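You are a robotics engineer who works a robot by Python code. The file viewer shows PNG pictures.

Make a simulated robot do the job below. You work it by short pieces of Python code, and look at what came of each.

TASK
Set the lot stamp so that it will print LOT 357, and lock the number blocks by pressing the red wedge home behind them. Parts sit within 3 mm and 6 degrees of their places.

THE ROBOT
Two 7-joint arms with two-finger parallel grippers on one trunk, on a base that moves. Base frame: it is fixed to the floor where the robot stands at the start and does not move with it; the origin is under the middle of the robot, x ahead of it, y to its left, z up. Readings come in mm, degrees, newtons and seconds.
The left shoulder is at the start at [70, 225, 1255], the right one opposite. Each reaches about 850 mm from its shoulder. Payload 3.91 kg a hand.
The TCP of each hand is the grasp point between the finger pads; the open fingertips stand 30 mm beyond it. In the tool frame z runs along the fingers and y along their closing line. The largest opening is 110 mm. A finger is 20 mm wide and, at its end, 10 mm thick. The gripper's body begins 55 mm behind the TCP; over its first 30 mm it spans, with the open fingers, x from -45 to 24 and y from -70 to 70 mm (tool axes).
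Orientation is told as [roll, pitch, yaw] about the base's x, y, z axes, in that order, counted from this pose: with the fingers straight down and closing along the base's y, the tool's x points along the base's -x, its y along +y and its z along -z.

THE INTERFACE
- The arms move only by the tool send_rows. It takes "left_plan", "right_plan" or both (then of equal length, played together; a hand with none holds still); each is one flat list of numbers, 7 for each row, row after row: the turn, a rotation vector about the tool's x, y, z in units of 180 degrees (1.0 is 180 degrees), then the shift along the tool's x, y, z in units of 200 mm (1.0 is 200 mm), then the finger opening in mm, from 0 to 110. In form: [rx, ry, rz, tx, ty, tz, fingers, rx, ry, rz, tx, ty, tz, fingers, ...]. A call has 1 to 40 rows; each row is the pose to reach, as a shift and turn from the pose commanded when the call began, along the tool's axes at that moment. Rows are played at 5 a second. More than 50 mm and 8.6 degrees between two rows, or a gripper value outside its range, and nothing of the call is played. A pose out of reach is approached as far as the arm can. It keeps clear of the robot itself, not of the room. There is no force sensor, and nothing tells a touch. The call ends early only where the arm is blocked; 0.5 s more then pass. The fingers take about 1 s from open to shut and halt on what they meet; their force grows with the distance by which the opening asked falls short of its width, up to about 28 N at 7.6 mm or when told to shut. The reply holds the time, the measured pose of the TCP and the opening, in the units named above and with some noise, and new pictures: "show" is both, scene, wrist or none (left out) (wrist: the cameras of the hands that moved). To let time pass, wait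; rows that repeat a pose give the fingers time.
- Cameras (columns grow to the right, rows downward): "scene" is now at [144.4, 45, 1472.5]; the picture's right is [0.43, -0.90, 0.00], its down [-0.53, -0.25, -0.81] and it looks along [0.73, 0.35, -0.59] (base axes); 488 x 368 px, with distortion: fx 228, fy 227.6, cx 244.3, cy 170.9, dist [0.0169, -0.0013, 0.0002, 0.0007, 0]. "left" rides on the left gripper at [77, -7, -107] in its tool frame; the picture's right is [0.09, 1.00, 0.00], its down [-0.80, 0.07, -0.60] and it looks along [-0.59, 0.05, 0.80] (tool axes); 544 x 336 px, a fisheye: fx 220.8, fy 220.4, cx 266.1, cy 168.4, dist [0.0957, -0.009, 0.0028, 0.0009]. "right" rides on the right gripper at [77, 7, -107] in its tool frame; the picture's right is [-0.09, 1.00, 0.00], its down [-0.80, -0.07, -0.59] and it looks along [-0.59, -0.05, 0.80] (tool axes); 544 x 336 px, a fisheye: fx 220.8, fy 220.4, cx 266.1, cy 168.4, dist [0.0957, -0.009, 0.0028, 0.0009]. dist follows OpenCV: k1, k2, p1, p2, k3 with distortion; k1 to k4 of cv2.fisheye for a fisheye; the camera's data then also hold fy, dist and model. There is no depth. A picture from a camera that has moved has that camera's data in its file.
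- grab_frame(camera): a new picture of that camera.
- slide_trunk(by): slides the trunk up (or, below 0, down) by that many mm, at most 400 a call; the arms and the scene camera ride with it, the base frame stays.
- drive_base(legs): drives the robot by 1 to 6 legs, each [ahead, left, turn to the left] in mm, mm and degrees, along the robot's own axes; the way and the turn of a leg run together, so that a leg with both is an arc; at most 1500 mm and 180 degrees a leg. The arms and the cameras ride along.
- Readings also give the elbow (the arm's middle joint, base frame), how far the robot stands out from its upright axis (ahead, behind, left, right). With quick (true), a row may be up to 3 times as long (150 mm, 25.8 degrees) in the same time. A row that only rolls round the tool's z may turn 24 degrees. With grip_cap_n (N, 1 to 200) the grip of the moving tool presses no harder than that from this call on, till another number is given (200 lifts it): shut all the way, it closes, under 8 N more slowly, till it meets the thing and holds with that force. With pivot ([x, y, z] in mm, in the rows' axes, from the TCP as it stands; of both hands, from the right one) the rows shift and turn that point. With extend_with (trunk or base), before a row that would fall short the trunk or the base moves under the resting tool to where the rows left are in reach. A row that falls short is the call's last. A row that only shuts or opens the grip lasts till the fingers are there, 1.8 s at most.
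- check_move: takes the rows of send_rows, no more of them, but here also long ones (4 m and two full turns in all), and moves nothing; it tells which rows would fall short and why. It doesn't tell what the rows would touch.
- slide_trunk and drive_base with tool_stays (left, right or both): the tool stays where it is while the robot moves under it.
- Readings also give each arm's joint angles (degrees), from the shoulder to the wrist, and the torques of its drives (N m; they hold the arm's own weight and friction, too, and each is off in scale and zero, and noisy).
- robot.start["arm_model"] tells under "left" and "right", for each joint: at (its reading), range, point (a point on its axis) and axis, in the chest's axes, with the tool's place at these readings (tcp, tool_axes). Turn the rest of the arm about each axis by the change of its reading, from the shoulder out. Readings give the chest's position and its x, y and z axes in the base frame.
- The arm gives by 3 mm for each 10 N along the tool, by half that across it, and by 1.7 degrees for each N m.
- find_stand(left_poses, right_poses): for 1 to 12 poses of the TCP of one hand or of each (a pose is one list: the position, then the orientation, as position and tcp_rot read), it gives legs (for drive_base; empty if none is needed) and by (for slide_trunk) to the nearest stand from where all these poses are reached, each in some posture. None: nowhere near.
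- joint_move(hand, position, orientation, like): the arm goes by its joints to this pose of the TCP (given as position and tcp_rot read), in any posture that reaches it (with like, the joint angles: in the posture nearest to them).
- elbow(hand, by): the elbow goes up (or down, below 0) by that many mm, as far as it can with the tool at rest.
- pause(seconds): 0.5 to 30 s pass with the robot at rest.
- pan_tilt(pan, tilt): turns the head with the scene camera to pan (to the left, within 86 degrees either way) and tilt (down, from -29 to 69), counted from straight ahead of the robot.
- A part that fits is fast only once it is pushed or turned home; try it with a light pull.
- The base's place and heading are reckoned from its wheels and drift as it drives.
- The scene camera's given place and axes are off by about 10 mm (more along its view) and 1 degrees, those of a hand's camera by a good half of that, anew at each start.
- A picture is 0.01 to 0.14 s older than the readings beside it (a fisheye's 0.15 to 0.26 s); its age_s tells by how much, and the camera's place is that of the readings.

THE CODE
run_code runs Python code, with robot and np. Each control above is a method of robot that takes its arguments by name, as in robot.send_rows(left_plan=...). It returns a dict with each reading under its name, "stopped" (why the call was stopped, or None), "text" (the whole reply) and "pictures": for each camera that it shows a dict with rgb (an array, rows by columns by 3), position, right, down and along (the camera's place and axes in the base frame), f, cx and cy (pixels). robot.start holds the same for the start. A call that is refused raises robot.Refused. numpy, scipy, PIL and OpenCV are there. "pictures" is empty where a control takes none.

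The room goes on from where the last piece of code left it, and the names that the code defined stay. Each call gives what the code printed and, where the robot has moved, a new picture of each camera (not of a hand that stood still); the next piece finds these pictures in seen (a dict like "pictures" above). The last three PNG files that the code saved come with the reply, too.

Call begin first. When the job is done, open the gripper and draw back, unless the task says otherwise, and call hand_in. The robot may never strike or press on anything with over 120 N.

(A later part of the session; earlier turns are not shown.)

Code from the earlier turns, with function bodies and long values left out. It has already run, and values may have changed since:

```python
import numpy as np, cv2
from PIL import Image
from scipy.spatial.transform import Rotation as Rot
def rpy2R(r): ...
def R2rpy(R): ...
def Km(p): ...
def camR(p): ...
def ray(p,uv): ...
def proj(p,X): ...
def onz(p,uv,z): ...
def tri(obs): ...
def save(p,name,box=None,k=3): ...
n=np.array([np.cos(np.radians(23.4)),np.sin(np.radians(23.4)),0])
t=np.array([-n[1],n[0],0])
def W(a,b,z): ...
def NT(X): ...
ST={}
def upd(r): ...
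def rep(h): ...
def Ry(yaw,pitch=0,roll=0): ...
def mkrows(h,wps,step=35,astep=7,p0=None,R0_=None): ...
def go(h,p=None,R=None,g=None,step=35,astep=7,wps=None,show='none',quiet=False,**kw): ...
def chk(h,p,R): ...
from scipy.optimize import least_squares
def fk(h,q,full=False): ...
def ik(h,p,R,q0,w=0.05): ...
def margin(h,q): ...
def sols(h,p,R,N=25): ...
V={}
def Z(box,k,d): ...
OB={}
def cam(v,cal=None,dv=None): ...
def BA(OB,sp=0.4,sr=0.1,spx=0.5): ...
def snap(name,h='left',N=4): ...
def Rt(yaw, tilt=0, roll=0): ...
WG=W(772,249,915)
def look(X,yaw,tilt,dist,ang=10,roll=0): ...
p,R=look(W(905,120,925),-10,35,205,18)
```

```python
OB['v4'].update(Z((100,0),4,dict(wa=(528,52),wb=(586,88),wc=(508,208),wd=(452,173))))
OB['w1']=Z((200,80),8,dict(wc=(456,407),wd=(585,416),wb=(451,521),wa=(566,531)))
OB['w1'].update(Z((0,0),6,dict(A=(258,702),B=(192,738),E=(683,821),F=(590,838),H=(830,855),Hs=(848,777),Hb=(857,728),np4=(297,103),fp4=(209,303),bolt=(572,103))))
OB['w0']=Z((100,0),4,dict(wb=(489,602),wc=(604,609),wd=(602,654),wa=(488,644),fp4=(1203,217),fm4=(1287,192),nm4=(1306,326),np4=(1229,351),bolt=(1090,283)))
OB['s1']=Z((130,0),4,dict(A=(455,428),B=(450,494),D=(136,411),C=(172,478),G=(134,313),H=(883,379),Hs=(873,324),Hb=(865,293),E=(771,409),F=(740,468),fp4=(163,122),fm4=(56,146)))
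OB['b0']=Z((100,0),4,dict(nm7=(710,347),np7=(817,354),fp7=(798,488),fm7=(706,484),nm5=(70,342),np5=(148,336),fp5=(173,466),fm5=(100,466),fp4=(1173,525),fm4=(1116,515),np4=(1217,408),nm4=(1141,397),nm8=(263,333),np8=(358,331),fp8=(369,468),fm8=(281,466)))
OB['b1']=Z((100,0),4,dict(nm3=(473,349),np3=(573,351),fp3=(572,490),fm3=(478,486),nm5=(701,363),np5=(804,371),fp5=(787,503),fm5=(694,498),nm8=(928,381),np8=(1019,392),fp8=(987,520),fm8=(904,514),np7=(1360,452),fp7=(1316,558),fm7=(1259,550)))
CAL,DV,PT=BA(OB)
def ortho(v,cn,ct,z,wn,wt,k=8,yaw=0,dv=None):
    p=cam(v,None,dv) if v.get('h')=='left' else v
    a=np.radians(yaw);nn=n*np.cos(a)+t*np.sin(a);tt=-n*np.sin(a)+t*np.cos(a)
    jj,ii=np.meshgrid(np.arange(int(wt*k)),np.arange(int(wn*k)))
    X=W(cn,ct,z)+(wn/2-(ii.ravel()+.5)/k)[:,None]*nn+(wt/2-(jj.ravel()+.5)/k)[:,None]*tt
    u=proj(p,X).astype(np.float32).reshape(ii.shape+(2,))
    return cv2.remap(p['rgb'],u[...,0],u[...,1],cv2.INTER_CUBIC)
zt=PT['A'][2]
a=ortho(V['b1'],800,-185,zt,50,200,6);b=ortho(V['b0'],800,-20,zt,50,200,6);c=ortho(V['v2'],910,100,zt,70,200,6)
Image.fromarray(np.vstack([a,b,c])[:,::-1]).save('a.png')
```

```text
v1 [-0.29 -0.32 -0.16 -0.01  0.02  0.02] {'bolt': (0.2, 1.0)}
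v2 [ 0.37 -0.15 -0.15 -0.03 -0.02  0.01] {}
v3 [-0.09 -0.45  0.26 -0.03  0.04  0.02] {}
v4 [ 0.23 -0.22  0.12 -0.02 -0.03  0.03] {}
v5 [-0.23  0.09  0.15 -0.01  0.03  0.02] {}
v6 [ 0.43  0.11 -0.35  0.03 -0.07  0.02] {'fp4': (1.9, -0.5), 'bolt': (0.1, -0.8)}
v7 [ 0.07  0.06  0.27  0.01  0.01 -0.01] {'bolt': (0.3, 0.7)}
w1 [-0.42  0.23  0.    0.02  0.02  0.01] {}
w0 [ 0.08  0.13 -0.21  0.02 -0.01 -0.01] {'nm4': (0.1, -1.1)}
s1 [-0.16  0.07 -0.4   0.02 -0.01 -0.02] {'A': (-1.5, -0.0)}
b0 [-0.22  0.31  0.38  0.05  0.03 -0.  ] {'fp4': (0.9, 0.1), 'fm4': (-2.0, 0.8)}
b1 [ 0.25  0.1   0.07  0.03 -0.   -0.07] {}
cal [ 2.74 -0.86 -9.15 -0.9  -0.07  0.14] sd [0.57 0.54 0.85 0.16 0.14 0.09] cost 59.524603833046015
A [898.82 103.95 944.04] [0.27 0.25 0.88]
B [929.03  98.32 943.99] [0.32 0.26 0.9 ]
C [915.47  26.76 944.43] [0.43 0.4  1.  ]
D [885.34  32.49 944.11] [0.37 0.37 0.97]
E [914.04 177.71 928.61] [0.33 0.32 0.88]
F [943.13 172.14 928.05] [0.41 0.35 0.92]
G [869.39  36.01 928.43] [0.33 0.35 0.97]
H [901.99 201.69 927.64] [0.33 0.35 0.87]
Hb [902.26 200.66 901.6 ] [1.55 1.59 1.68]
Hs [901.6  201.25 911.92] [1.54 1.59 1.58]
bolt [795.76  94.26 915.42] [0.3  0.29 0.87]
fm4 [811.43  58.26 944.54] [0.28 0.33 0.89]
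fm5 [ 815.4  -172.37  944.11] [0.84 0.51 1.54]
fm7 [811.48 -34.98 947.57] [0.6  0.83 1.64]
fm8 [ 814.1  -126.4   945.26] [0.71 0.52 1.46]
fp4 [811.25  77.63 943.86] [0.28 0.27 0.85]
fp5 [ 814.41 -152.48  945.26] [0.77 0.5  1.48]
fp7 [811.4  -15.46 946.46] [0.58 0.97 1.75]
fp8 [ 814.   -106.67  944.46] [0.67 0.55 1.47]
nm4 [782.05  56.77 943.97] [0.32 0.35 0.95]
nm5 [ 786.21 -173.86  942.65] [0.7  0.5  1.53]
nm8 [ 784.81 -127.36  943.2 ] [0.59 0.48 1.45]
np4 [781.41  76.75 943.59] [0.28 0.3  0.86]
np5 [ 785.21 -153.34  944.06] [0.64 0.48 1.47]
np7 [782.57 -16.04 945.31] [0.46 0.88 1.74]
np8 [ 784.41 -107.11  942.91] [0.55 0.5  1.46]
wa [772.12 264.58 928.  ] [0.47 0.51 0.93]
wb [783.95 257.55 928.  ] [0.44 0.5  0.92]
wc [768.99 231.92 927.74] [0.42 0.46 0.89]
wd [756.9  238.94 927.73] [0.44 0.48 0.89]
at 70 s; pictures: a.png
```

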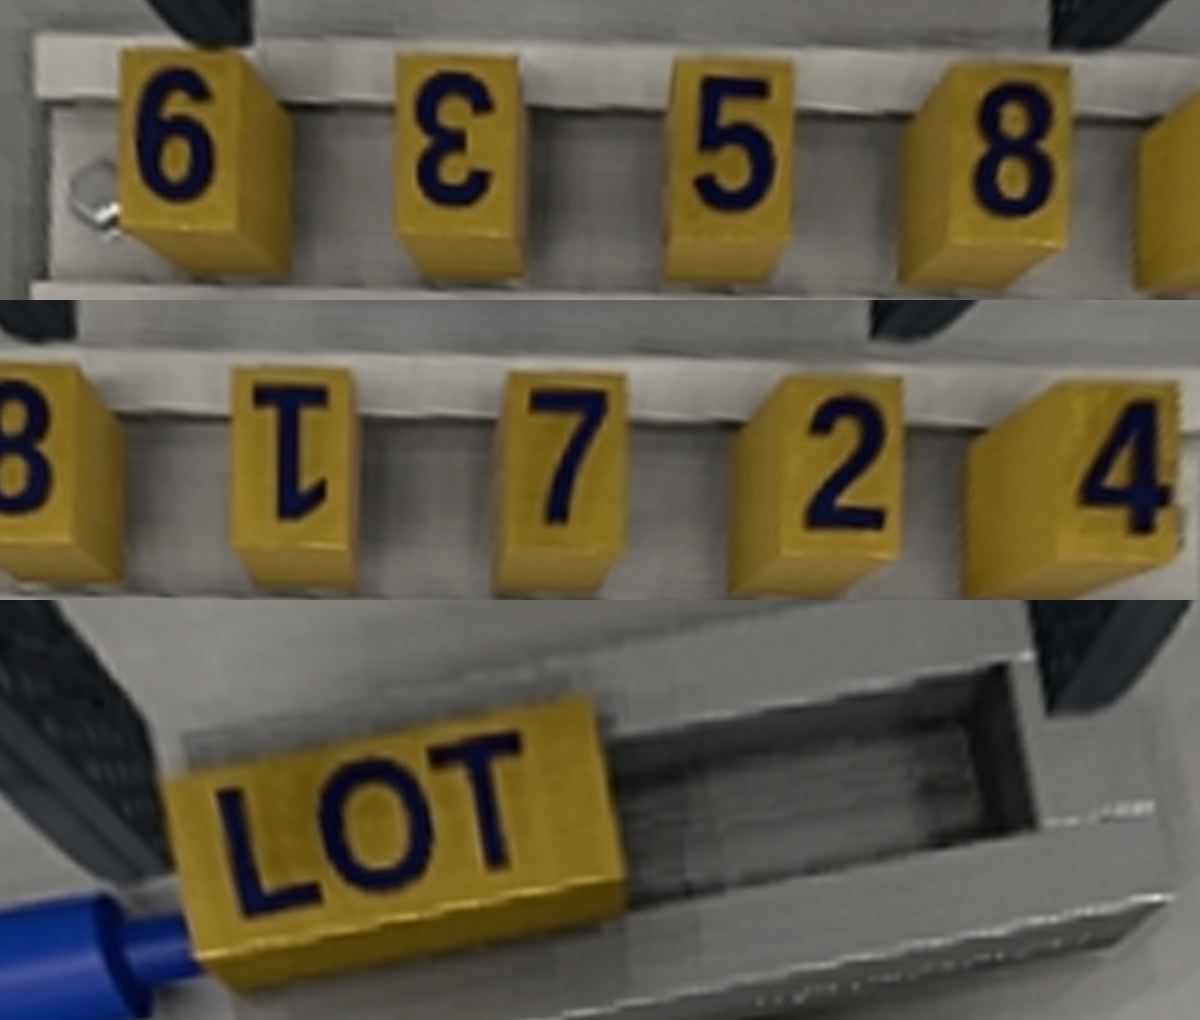

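```python
def toolcam(v):
    vv=dict(v);vv['tp']=np.zeros(3);vv['tR']=np.eye(3);return cam(vv)
go('left',W(800,-200,1000),Rt(-88),g=44);snap('f0')
tc=toolcam(V['f0'])
print(tc['position'])
for uv in [(192.3,121),(342,132.3),(194,144),(336.5,151.5)]:
    d=ray(tc,uv);y=55.15*np.sign(d[1]);print(uv,tc['position']+d*(y-tc['position'][1])/d[1])
save(V['f0'],'a.png',(190,20,350,200),6)
save(V['b1'],'b.png',(130,110,210,190),10)
save(V['b1'],'c.png',(320,120,400,200),10)
```

```text
left ntz [ 800.55 -199.66  998.8 ] rpy [  0.   -0.1 -64.8] gap 43.6 q [112.4, -2.0, -125.8, 72.5, -60.8, 31.7, 78.3] stop None
[  80.43   -7.84 -115.29]
(192.3, 121) [ 10.36 -55.15  27.36]
(342, 132.3) [10.48 55.15 27.5 ]
(194, 144) [ -8.16 -55.15  25.69]
(336.5, 151.5) [-6.34 55.15 26.84]
at 75 s; pictures: scene, left, a.png, b.png, c.png
```

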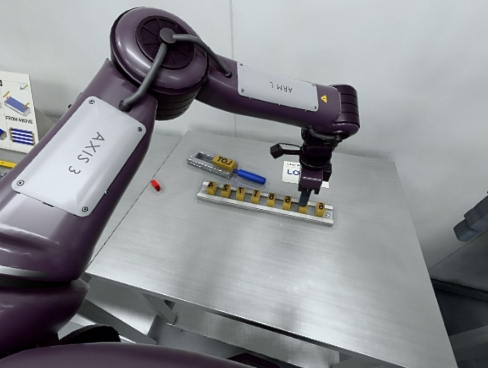

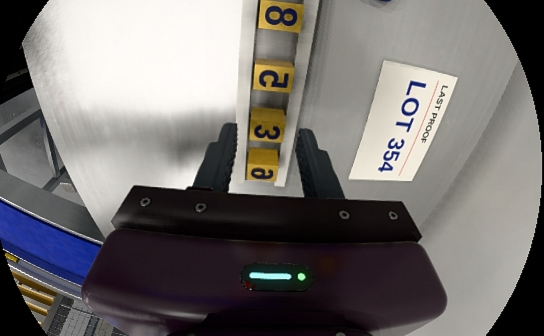

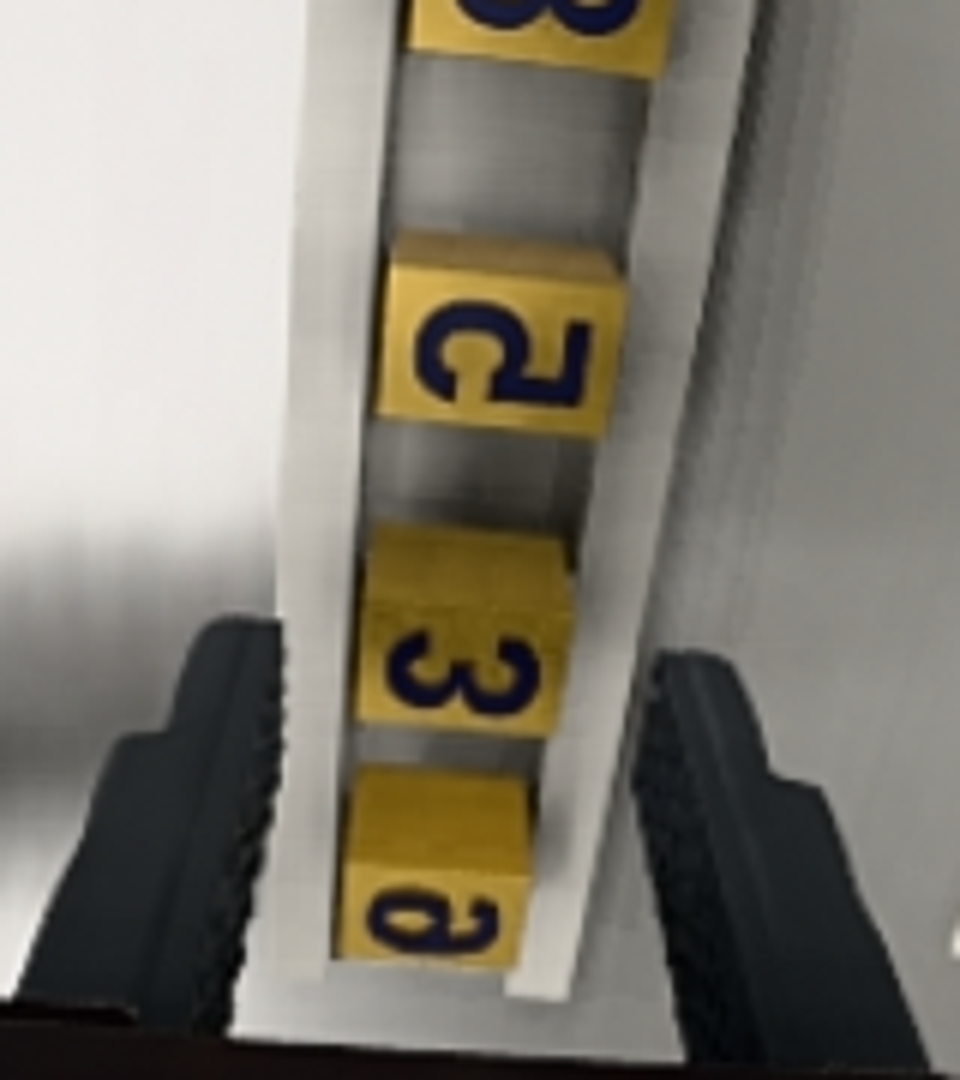

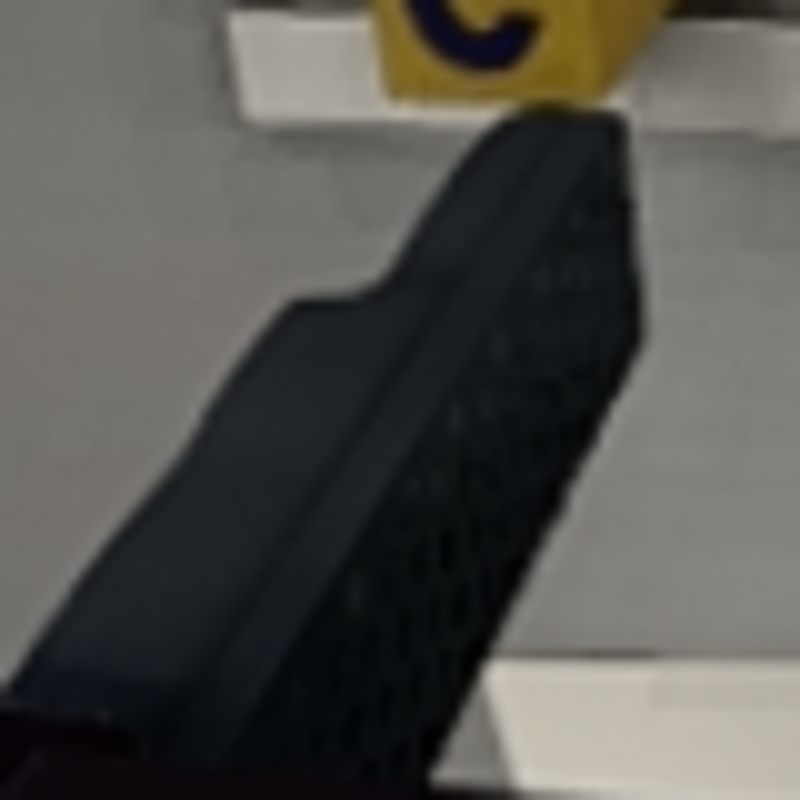

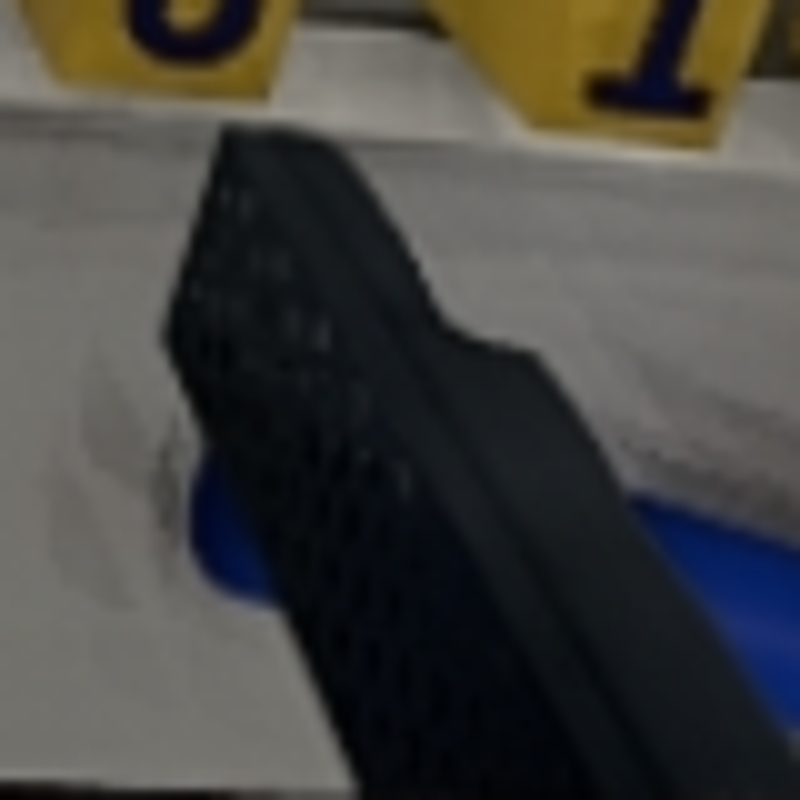

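```python
from scipy.ndimage import map_coordinates,gaussian_filter1d
for uv in [(236.7,122.8),(299,127.8)]:
    d=ray(tc,uv);y=21.8*(1 if uv[0]>266 else -1);print(uv,tc['position']+d*(y-tc['position'][1])/d[1])
def axes(yaw):
    a=np.radians(yaw);return n*np.cos(a)+t*np.sin(a),-n*np.sin(a)+t*np.cos(a)
def feat(v,mode):
    im=v['rgb'].astype(float)
    if mode=='y': return ((im[...,0]+im[...,1])/2-im[...,2])[...,None]
    if mode=='r': return (im[...,0]-(im[...,1]+im[...,2])/2)[...,None]
    if mode=='l': return im.mean(2)[...,None]
    return im
def findedge(v,pc,P0,P1,mode='c',rad=2.0,ns=10,thr=4,trim=0.12):
    s_=np.linspace(trim,1-trim,ns);X=P0+(P1-P0)*s_[:,None]
    u=proj(pc,X);u2=proj(pc,X+(P1-P0)*0.01);tg=u2-u;tg/=np.linalg.norm(tg,axis=1)[:,None];nr=np.c_[-tg[:,1],tg[:,0]]
    F=feat(v,mode);off=np.arange(-rad-1,rad+1.01,0.1);out=[]
    for i in range(ns):
        if not(3<u[i,0]<540 and 2<u[i,1]<333):continue
        prof=0
        for a in(-1,0,1):
            pts=u[i]+off[:,None]*nr[i]+a*tg[i]*0.7
            prof=prof+np.stack([map_coordinates(F[...,c],[pts[:,1],pts[:,0]],order=1,mode='nearest') for c in range(F.shape[2])],1)/3
        g=np.linalg.norm(gaussian_filter1d(prof,5,axis=0,order=1,mode='nearest'),axis=1)*10
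        j=10+np.argmax(g[10:-10])
        if g[j]<thr or j in(10,len(g)-11):continue
        out.append((s_[i],u[i]+off[j]*nr[i],nr[i]))
    return out
def fitedges(model,x0,items,prior=None,it=3,rad=2.5,verbose=True):
    # model(x)-> dict name->(P0,P1); items: list of (view,camera,edge name,mode)
    x=np.array(x0,float)
    for k in range(it):
        E=model(x);M=[(pc,e,findedge(v,pc,*E[e],mode=m,rad=rad if k==0 else 1.5)) for v,pc,e,m in items]
        def f(x,det=False):
            E=model(x);res=[]
            for pc,e,ms in M:
                if not ms:
                    if det:print('   ',e,'none',end=';')
                    continue
                s_=np.array([m[0] for m in ms]);X=E[e][0]+(E[e][1]-E[e][0])*s_[:,None]
                r_=((proj(pc,X).reshape(-1,2)-np.array([m[1] for m in ms]))*np.array([m[2] for m in ms])).sum(1)
                if det:print(' %s n%d %.2f±%.2f'%(e,len(ms),r_.mean(),r_.std()),end=';')
                res.append(r_/0.3)
            if prior is not None:res.append((x-x0)/np.array(prior))
            return np.concatenate(res)
        x=least_squares(f,x,loss='soft_l1').x
    if verbose:f(x,True);print()
    return x
def boxE(c,u,v_,w,L,Wd,H):
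    # c top centre; u along L (far), v_ along Wd (+t), w up
    C={(a,b):c+u*a*L/2+v_*b*Wd/2 for a in(-1,1) for b in(-1,1)}
    E=dict(n=(C[-1,-1],C[-1,1]),f=(C[1,-1],C[1,1]),m=(C[-1,-1],C[1,-1]),p=(C[-1,1],C[1,1]))
    for k in list(E):E['b'+k]=(E[k][0]-w*H,E[k][1]-w*H)
    for k,ab in dict(nm=(-1,-1),np=(-1,1),fm=(1,-1),fp=(1,1)).items():E[k]=(C[ab],C[ab]-w*H)
    return E
UP=np.array([0,0,1.])
def blk(x): return boxE(W(x[0],x[1],x[2]),*axes(x[3]),UP,x[4],x[5],32)
def draw(v,pc,E,name,box=None,k=6,keys=None):
    if box is None:
        u=proj(pc,np.array([p for e in E.values() for p in e]));box=(max(0,int(u[:,0].min())-12),max(0,int(u[:,1].min())-12),min(544,int(u[:,0].max())+12),min(336,int(u[:,1].max())+12))
    im=cv2.resize(v['rgb'][box[1]:box[3],box[0]:box[2]],None,fx=k,fy=k,interpolation=cv2.INTER_CUBIC)
    for kk,(a,b) in E.items():
        if keys and kk not in keys:continue
        for p in (proj(pc,a+(b-a)*np.linspace(0,1,max(4,int(np.linalg.norm(b-a)/1.5)))[:,None])-box[:2]+.5)*k-.5: cv2.circle(im,(int(p[0]*16),int(p[1]*16)),16,(0,255,0),-1,cv2.LINE_AA,4)
    if name:Image.fromarray(im).save(name)
    return im
def cv(nm): return cam(V[nm],None,DV.get(nm))
def its(nm,es,mode='c'): return [(V[nm],cv(nm),e,mode) for e in es.split()]
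x5=fitedges(blk,[800,-163,944,2,29.5,20],its('b1','n f m p')+its('b0','n f m p')+its('f0','n f m p'),prior=[5,5,3,5,2,2]);print(x5)
x3=fitedges(blk,[801,-209,944,2,29.5,20],its('b1','n f m p')+its('f0','n f m'),prior=[5,5,.3,5,2,2]);print(x3)
x7=fitedges(blk,[797,-25,944,2,29.5,20],its('b0','n f m p')+its('v1','f m p')+its('v0','n f m p'),prior=[5,5,.3,5,2,2]);print(x7)
xl=fitedges(blk,[907.2,65.4,944,-10.7,30.7,72.7],sum([its(k,'n f m p') for k in 'v1 v2 v3 v6'.split()],[])+its('v5','n f p')+its('s1','n p f')+its('v7','n f p'),prior=[5,5,3,5,2,2]);print(xl)
draw(V['f0'],cv('f0'),blk(x3),'a.png',(200,40,340,170))
```

```text
(236.7, 122.8) [ 15.17 -21.8   18.52]
(299, 127.8) [11.36 21.8  26.04]
 n n9 -0.03±0.71; f n10 0.00±0.13; m n8 -0.57±0.35; p n10 -0.09±0.14; n n8 0.14±0.80; f n10 -0.02±0.05; m n5 -0.37±0.08; p n10 -0.42±0.17; n n10 -0.08±0.09; f n10 -0.04±0.37; m n10 0.67±0.15; p n10 0.43±0.08;
[ 800.69 -162.77  943.75    1.67   29.91   19.94]
 n n10 -0.73±0.27; f n10 0.17±0.17; m n10 -0.31±0.17; p n10 -0.14±0.48; n n10 0.85±0.04; f n10 -0.14±0.14; m n10 0.39±0.07;
[ 800.91 -208.02  943.77    0.21   31.06   21.68]
 n n10 -0.09±0.63; f n9 -0.33±0.17; m n8 -0.64±0.38; p n10 -0.03±0.04; f n9 0.75±0.17; m n10 0.07±0.18; p n10 -0.15±0.11; n n10 0.17±0.11; f n9 -0.14±0.09; m n10 0.88±0.09; p n8 0.75±0.17;
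[796.97 -24.98 943.18   1.48  26.63  19.92]
 n n10 0.00±0.19; f n6 -0.54±0.11; m n10 0.08±0.11; p n9 0.18±0.13; n n10 0.14±0.21; f n10 -0.13±0.20; m n10 -0.18±0.16; p n10 -0.23±0.13; n n10 0.69±0.55; f n10 0.01±0.18; m n10 0.24±0.18; p n10 0.05±0.12; n n10 0.01±0.29; f n10 0.17±0.10; m n10 -0.09±0.11; p n10 -0.14±0.13; n n10 0.03±0.49; f n10 0.29±0.18; p n10 0.22±0.14; n n10 0.09±0.22; p n10 -0.05±0.66; f n9 -0.12±0.39; n n10 -0.42±0.15; f n7 -0.23±0.07; p n10 0.02±0.09;
[907.04  65.3  944.09 -11.21  30.61  73.09]
at 75 s; pictures: a.png
```

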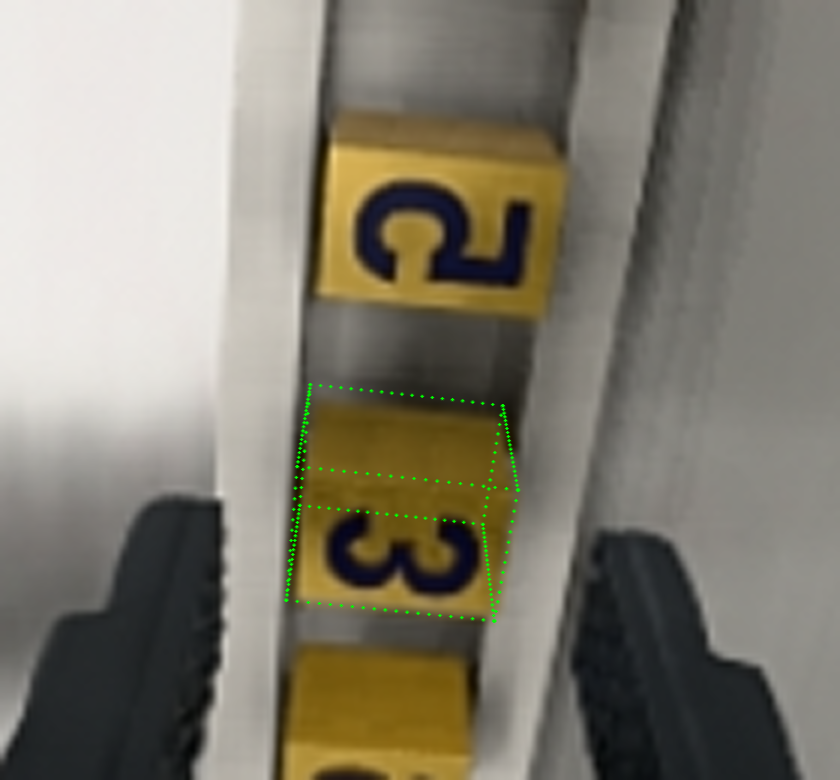

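```python
go('left',wps=[(W(800,-200,1010),Rt(-178),None),(W(801,-211.5,1000),Rt(-268.3),None)]);snap('g0')
go('left',W(801,-211.5,985),Rt(-268.3));snap('g1')
print(NT(ST['left']['p']),R2rpy(ST['left']['R']))
x0=[801,-209,944,1.7,29.6,20]
a=draw(V['g0'],cv('g0'),blk(x0),None,(210,50,330,180),keys='n f m p'.split());b=draw(V['g1'],cv('g1'),blk(x0),None,(210,50,330,180),keys='n f m p'.split())
Image.fromarray(np.hstack([a,b])).save('a.png')
```

```text
left ntz [ 800.73 -211.07 1000.9 ] rpy [  0.1   0.2 114.8] gap 43.6 q [114.6, -5.1, -129.7, 72.1, -55.9, 35.5, -98.5] stop None
left ntz [ 798.98 -211.84  984.7 ] rpy [ -0.2  -0.1 115.4] gap 43.6 q [112.7, -5.5, -130.1, 71.9, -55.2, 33.5, -97.3] stop None
[ 800.68 -211.71  984.45] [ -0.06  -0.12 115.28]
at 86 s; pictures: scene, left, a.png
```

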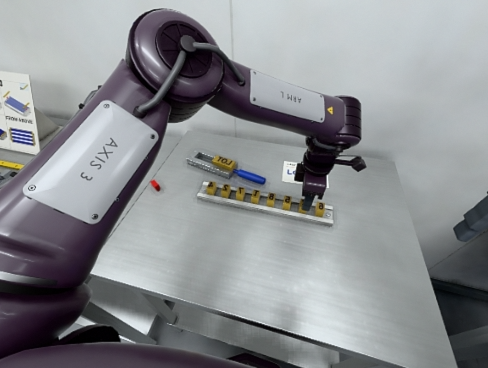

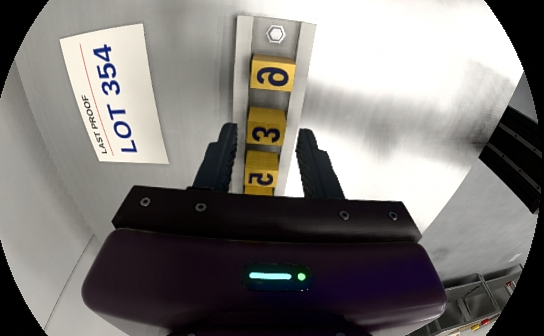

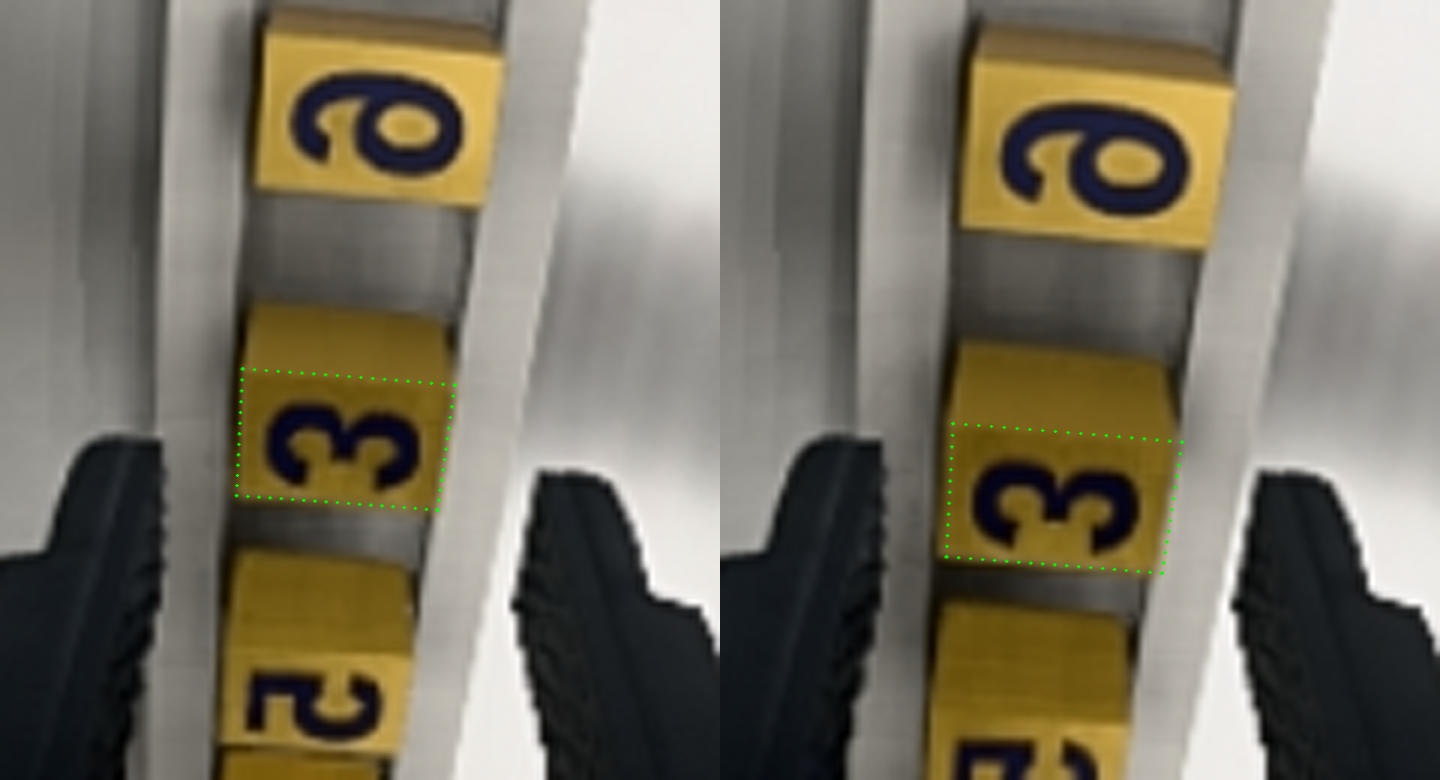

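```python
go('left',W(801.6,-211.5,962),Rt(-268.3),step=10);snap('g2')
print(NT(ST['left']['p']),R2rpy(ST['left']['R']))
x0=[801.6,-209,944,1.7,29.6,20]
draw(V['g2'],cv('g2'),blk(x0),'a.png',(210,80,330,190),k=8,keys='n f m p'.split());
```

```text
left ntz [ 800.97 -211.28  962.5 ] rpy [  0.   -0.1 115.3] gap 43.6 q [108.6, -5.3, -128.5, 69.4, -57.3, 30.5, -99.9] stop None
[ 801.61 -212.    962.85] [ -0.03  -0.11 115.33]
at 89 s; pictures: scene, left, a.png
```

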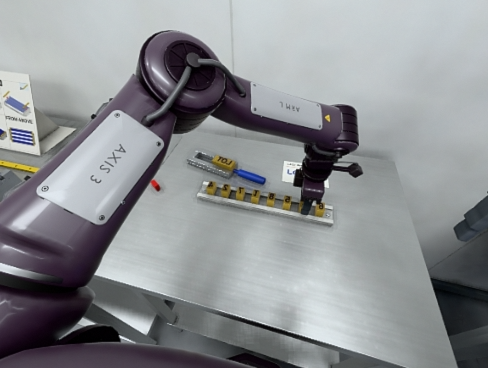

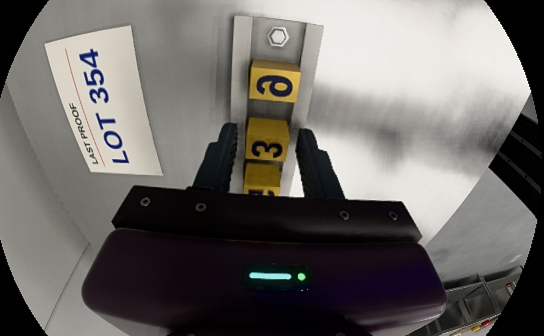

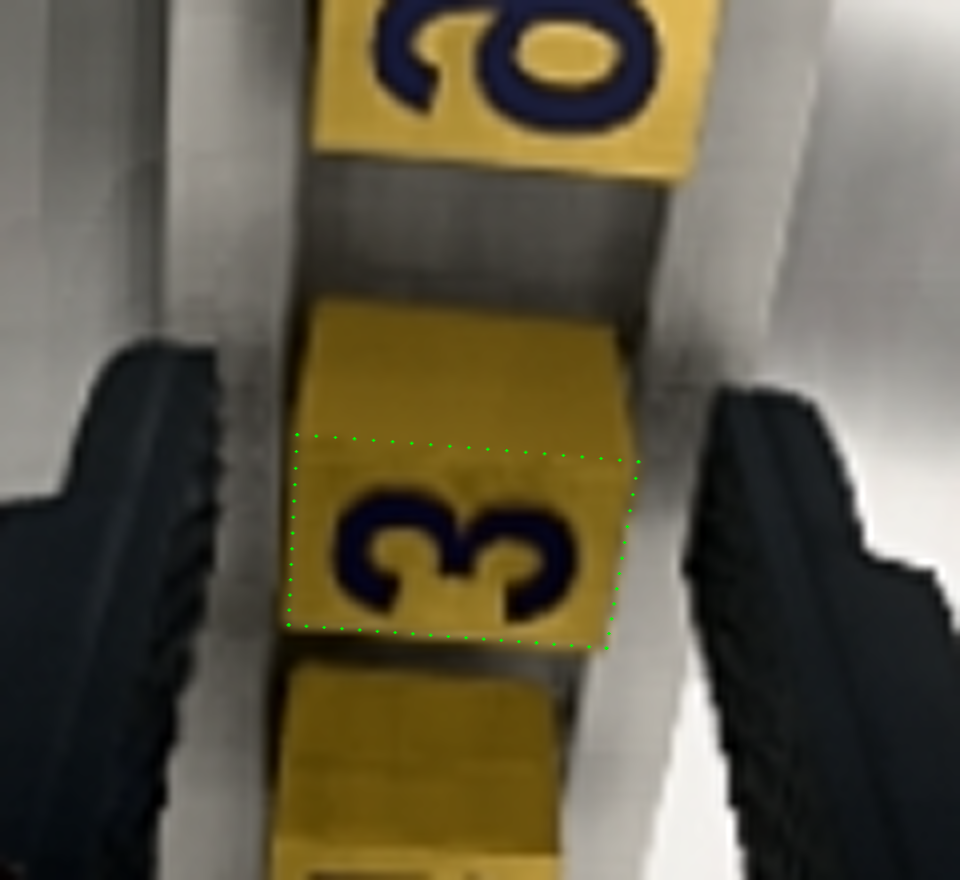

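```python
def grip(g,h='left',**kw):
    r=robot.send_rows(**{h+'_plan':[0,0,0,0,0,0,g]},show='none',**kw);upd(r);ST[h]['g']=g;print('gap',ST[h]['gap'],r['stopped'])
def rel(d,h='left',R=None,step=10,**kw):
    return go(h,ST[h]['p']+np.array(d,float),R,step=step,**kw)
rel([0,0,-0.8]);grip(0,grip_cap_n=22);snap('g3');print(NT(ST['left']['p']),ST['left']['gap'])
rel([0,0,20],step=5);rel([0,0,35],step=15);snap('g4');print(NT(ST['left']['p']),ST['left']['gap'])
a=draw(V['g3'],cv('g3'),blk(x0),None,(220,90,320,180),k=7,keys='n f m p'.split());b=draw(V['g4'],cv('g3'),blk(x0),None,(220,90,320,180),k=7,keys='n f m p'.split())
Image.fromarray(np.hstack([a,b])).save('a.png')
```

```text
left ntz [ 800.59 -212.64  961.6 ] rpy [  0.   -0.1 115.3] gap 43.6 q [108.5, -5.4, -128.6, 69.3, -57.2, 30.5, -99.9] stop None
gap 29.8 None
[ 800.99 -211.98  961.72] 29.6
left ntz [ 801.78 -211.41  981.5 ] rpy [  0.   -0.2 115.2] gap 29.6 q [110.6, -5.1, -127.8, 69.9, -58.6, 32.1, -100.3] stop None
left ntz [ 802.6  -210.79 1015.9 ] rpy [  0.1  -0.2 115.2] gap 29.6 q [114.6, -4.3, -126.4, 70.9, -60.9, 35.1, -101.0] stop None
[ 802.19 -211.29 1015.76] 29.6
at 97 s; pictures: scene, left, a.png
```

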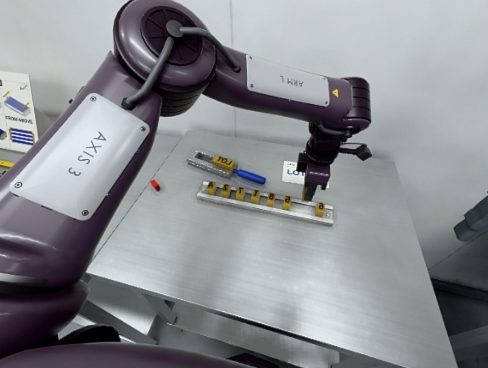

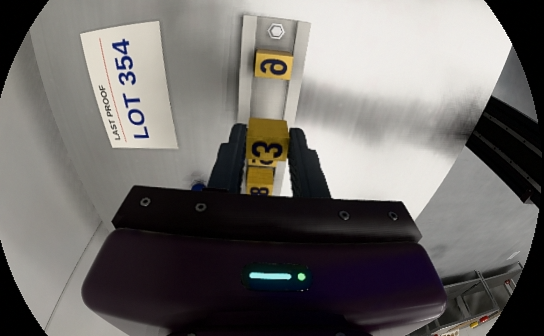

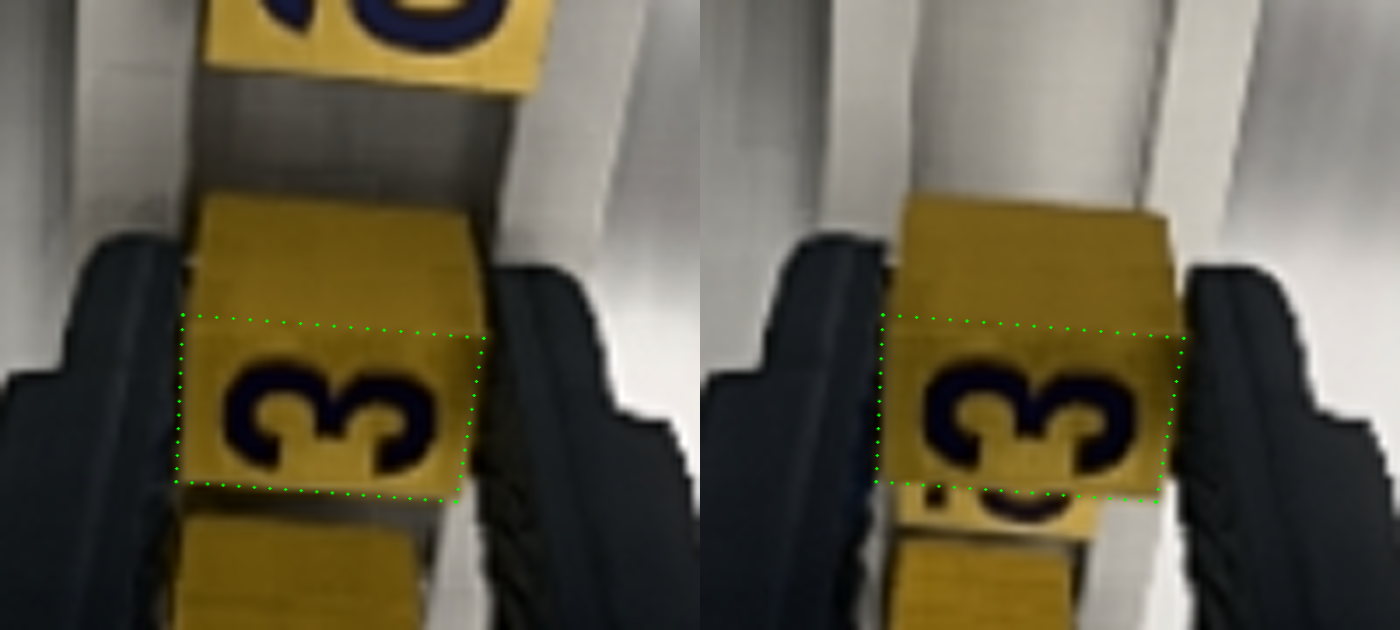

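```python
go('left',wps=[(W(740,-100,1016),Rt(-200),None),(W(720,0,1016),Rt(-101.2),None)]);snap('h0')
def held(x,Wd=20):
    R=Rot.from_euler('xyz',x[3:6],degrees=True).as_matrix()
    return boxE(np.array(x[:3]),R[:,1],R[:,0],-R[:,2],x[6],Wd,x[7])
tc=toolcam(V['h0'])
xh=fitedges(held,[-2.8,0,17.7,0,0,0,29.6,30],[(V['h0'],tc,e,m) for e,m in [('m','y'),('bp','y'),('np','y'),('fp','y'),('n','y'),('f','y'),('p','c')]],prior=[2,1,.5,1,1,2,1,3]);print(xh)
draw(V['h0'],tc,held(xh),'a.png',(230,100,310,180),k=12,keys='n f m p bp np fp'.split())
save(V['h0'],'b.png',(230,100,310,180),12)
```

```text
left ntz [ 719.86    2.41 1015.7 ] rpy [  0.2  -0.1 -78.2] gap 29.6 q [116.0, 41.6, -118.8, 109.1, -73.3, 14.4, 54.1] stop None
 m n10 0.14±0.15; bp n10 -0.00±0.11; np n10 -0.14±0.15; fp n10 0.11±0.23; n n10 0.11±0.10; f n10 -0.08±0.15; p n10 -0.08±0.21;
[-3.59 -0.22 18.77 -0.13  0.34 -0.22 29.82 28.67]
at 104 s; pictures: scene, left, a.png, b.png
```

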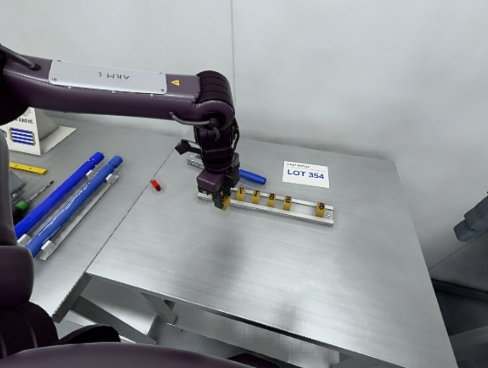

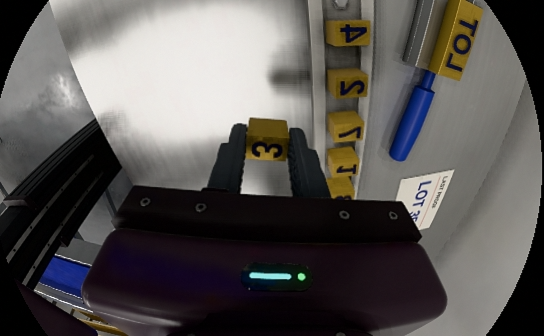

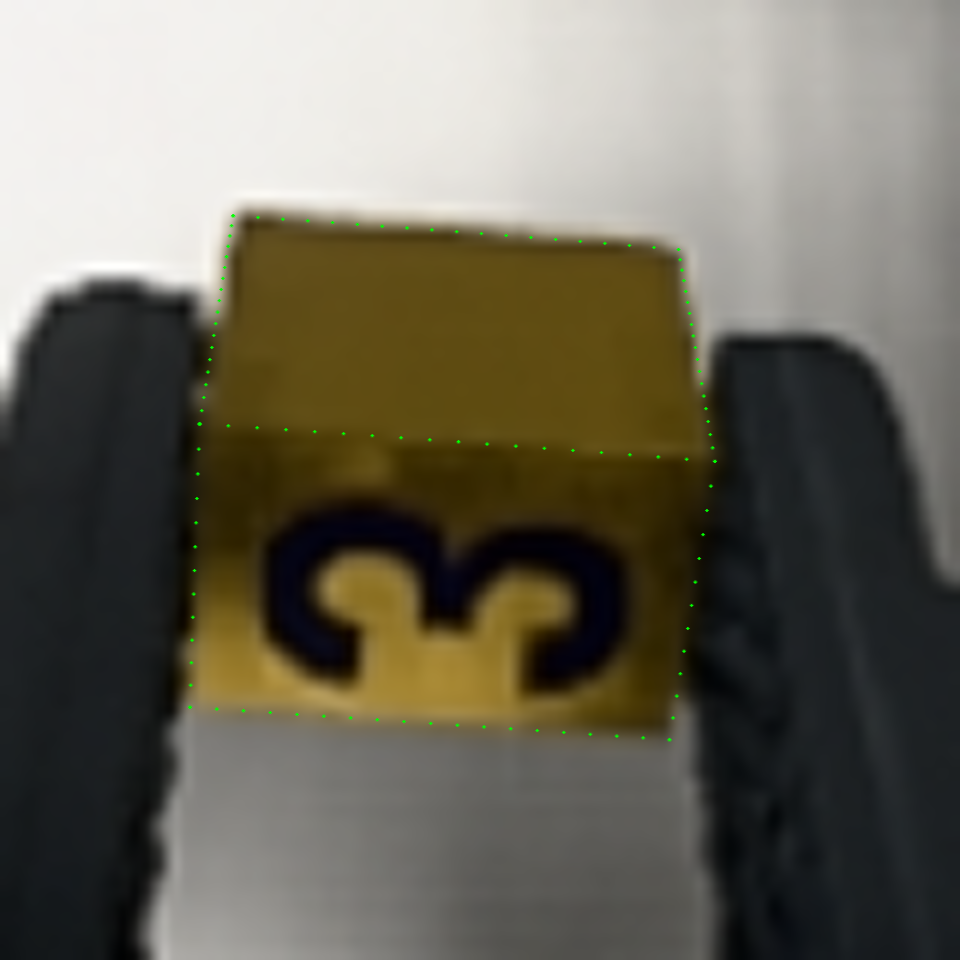

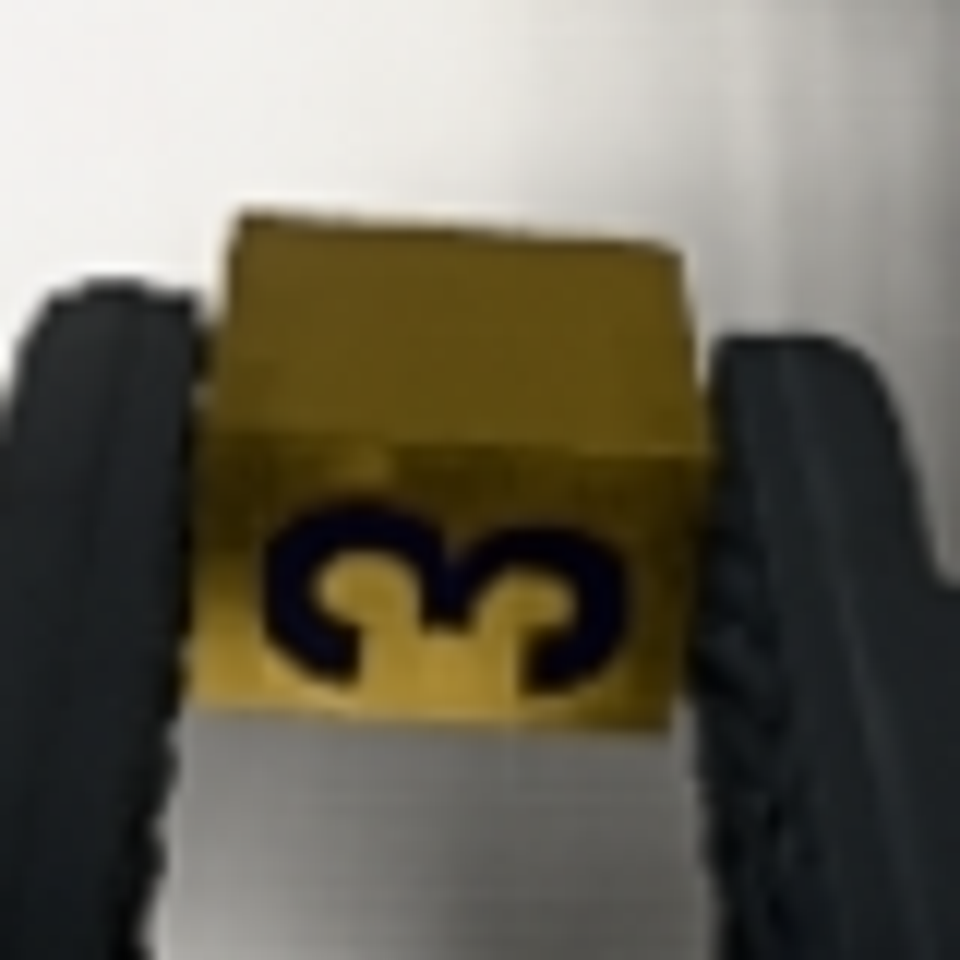

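```python
def stampE(x):
    # x: n,t of LOT end-face centre, wall top z, yaw, pocket width, pocket length, outer width, end thickness, LOT height above wall, LOT length, LOT width
    u,v_=axes(x[3]);O=W(x[0],x[1],x[2]);w,L,wo,e,hl,Ll,wl=x[4:11]
    Pp=lambda a,b,z=0:O+v_*a+u*b+UP*z
    return dict(inn=(Pp(3,-w/2),Pp(L,-w/2)),inf=(Pp(3,w/2),Pp(L,w/2)),end=(Pp(L,-w/2),Pp(L,w/2)),
      inn2=(Pp(42,-w/2),Pp(L,-w/2)),inf2=(Pp(42,w/2),Pp(L,w/2)),
      on=(Pp(-Ll,-wo/2),Pp(L+e,-wo/2)),of=(Pp(-Ll,wo/2),Pp(L+e,wo/2)),oe=(Pp(L+e,-wo/2),Pp(L+e,wo/2)),
      on2=(Pp(20,-wo/2),Pp(L+e,-wo/2)),of2=(Pp(20,wo/2),Pp(L+e,wo/2)),
      ln=(Pp(-Ll,-wl/2,hl),Pp(0,-wl/2,hl)),lf=(Pp(-Ll,wl/2,hl),Pp(0,wl/2,hl)),lp=(Pp(0,-wl/2,hl),Pp(0,wl/2,hl)),lm=(Pp(-Ll,-wl/2,hl),Pp(-Ll,wl/2,hl)))
xs0=[914.1,101.1,928.2,-11.2,30.6,75.3,57,21,16,73,30.6]
it_=its('v2','inn inf end on ln lf lp lm')+its('v3','inn inf on of ln lf lp lm')+its('v5','inn inf end on of oe ln lf lp')+its('v6','inn inf end of oe ln lf lp lm')+its('v7','inn inf on ln lf lp')+its('s1','inn inf end on ln lf lp')
XS=fitedges(stampE,xs0,it_,prior=[2,2,2,2,2,2,4,3,2,2,2]);print(XS)
ims=[draw(V[k],cv(k),stampE(XS),None,b,k=5) for k,b in [('v5',(230,10,350,200)),('v3',(220,0,340,190))]]
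Image.fromarray(np.hstack(ims)).save('a.png')
draw(V['v6'],cv('v6'),stampE(XS),'b.png',(150,0,390,110),k=6);
```

```text
inn n10 -0.13±0.13; inf n10 -0.24±0.27; end n10 0.50±0.06; on n7 0.55±0.09; ln n10 0.15±0.22; lf n8 -0.19±0.22; lp n10 -0.19±0.12; lm n10 -0.12±0.14; inn n7 0.12±0.12; inf n7 -0.05±0.13; on n7 -0.44±0.63; of n7 -0.38±0.17; ln n10 0.76±0.56; lf n10 0.01±0.15; lp n10 0.05±0.11; lm n10 0.25±0.18; inn n10 0.37±0.11; inf n10 0.22±0.16; end n10 -0.03±0.13; on n10 -0.64±0.37; of n8 0.02±0.16; oe n10 0.02±0.41; ln n10 0.10±0.49; lf n10 0.27±0.16; lp n10 0.19±0.13; inn n7 0.44±0.28; inf n10 0.29±0.12; end n10 -0.25±0.22; of n8 -0.27±0.13; oe n10 0.06±0.16; ln n10 0.11±0.25; lf n10 0.21±0.13; lp n10 -0.10±0.12; lm n10 -0.05±0.10; inn n10 -0.12±0.12; inf n10 -0.14±0.13; on n10 -0.65±0.62; ln n10 -0.34±0.11; lf n7 -0.27±0.06; lp n10 0.09±0.08; inn n10 -0.11±0.11; inf n10 0.43±0.22; end n10 -0.04±0.06; on n9 -0.09±0.82; ln n10 0.01±0.23; lf n9 -0.20±0.39; lp n10 -0.04±0.67;
[914.11 101.13 928.39 -11.1   30.55  75.24  62.82  20.95  15.6   73.16  30.57]
at 104 s; pictures: a.png, b.png
```

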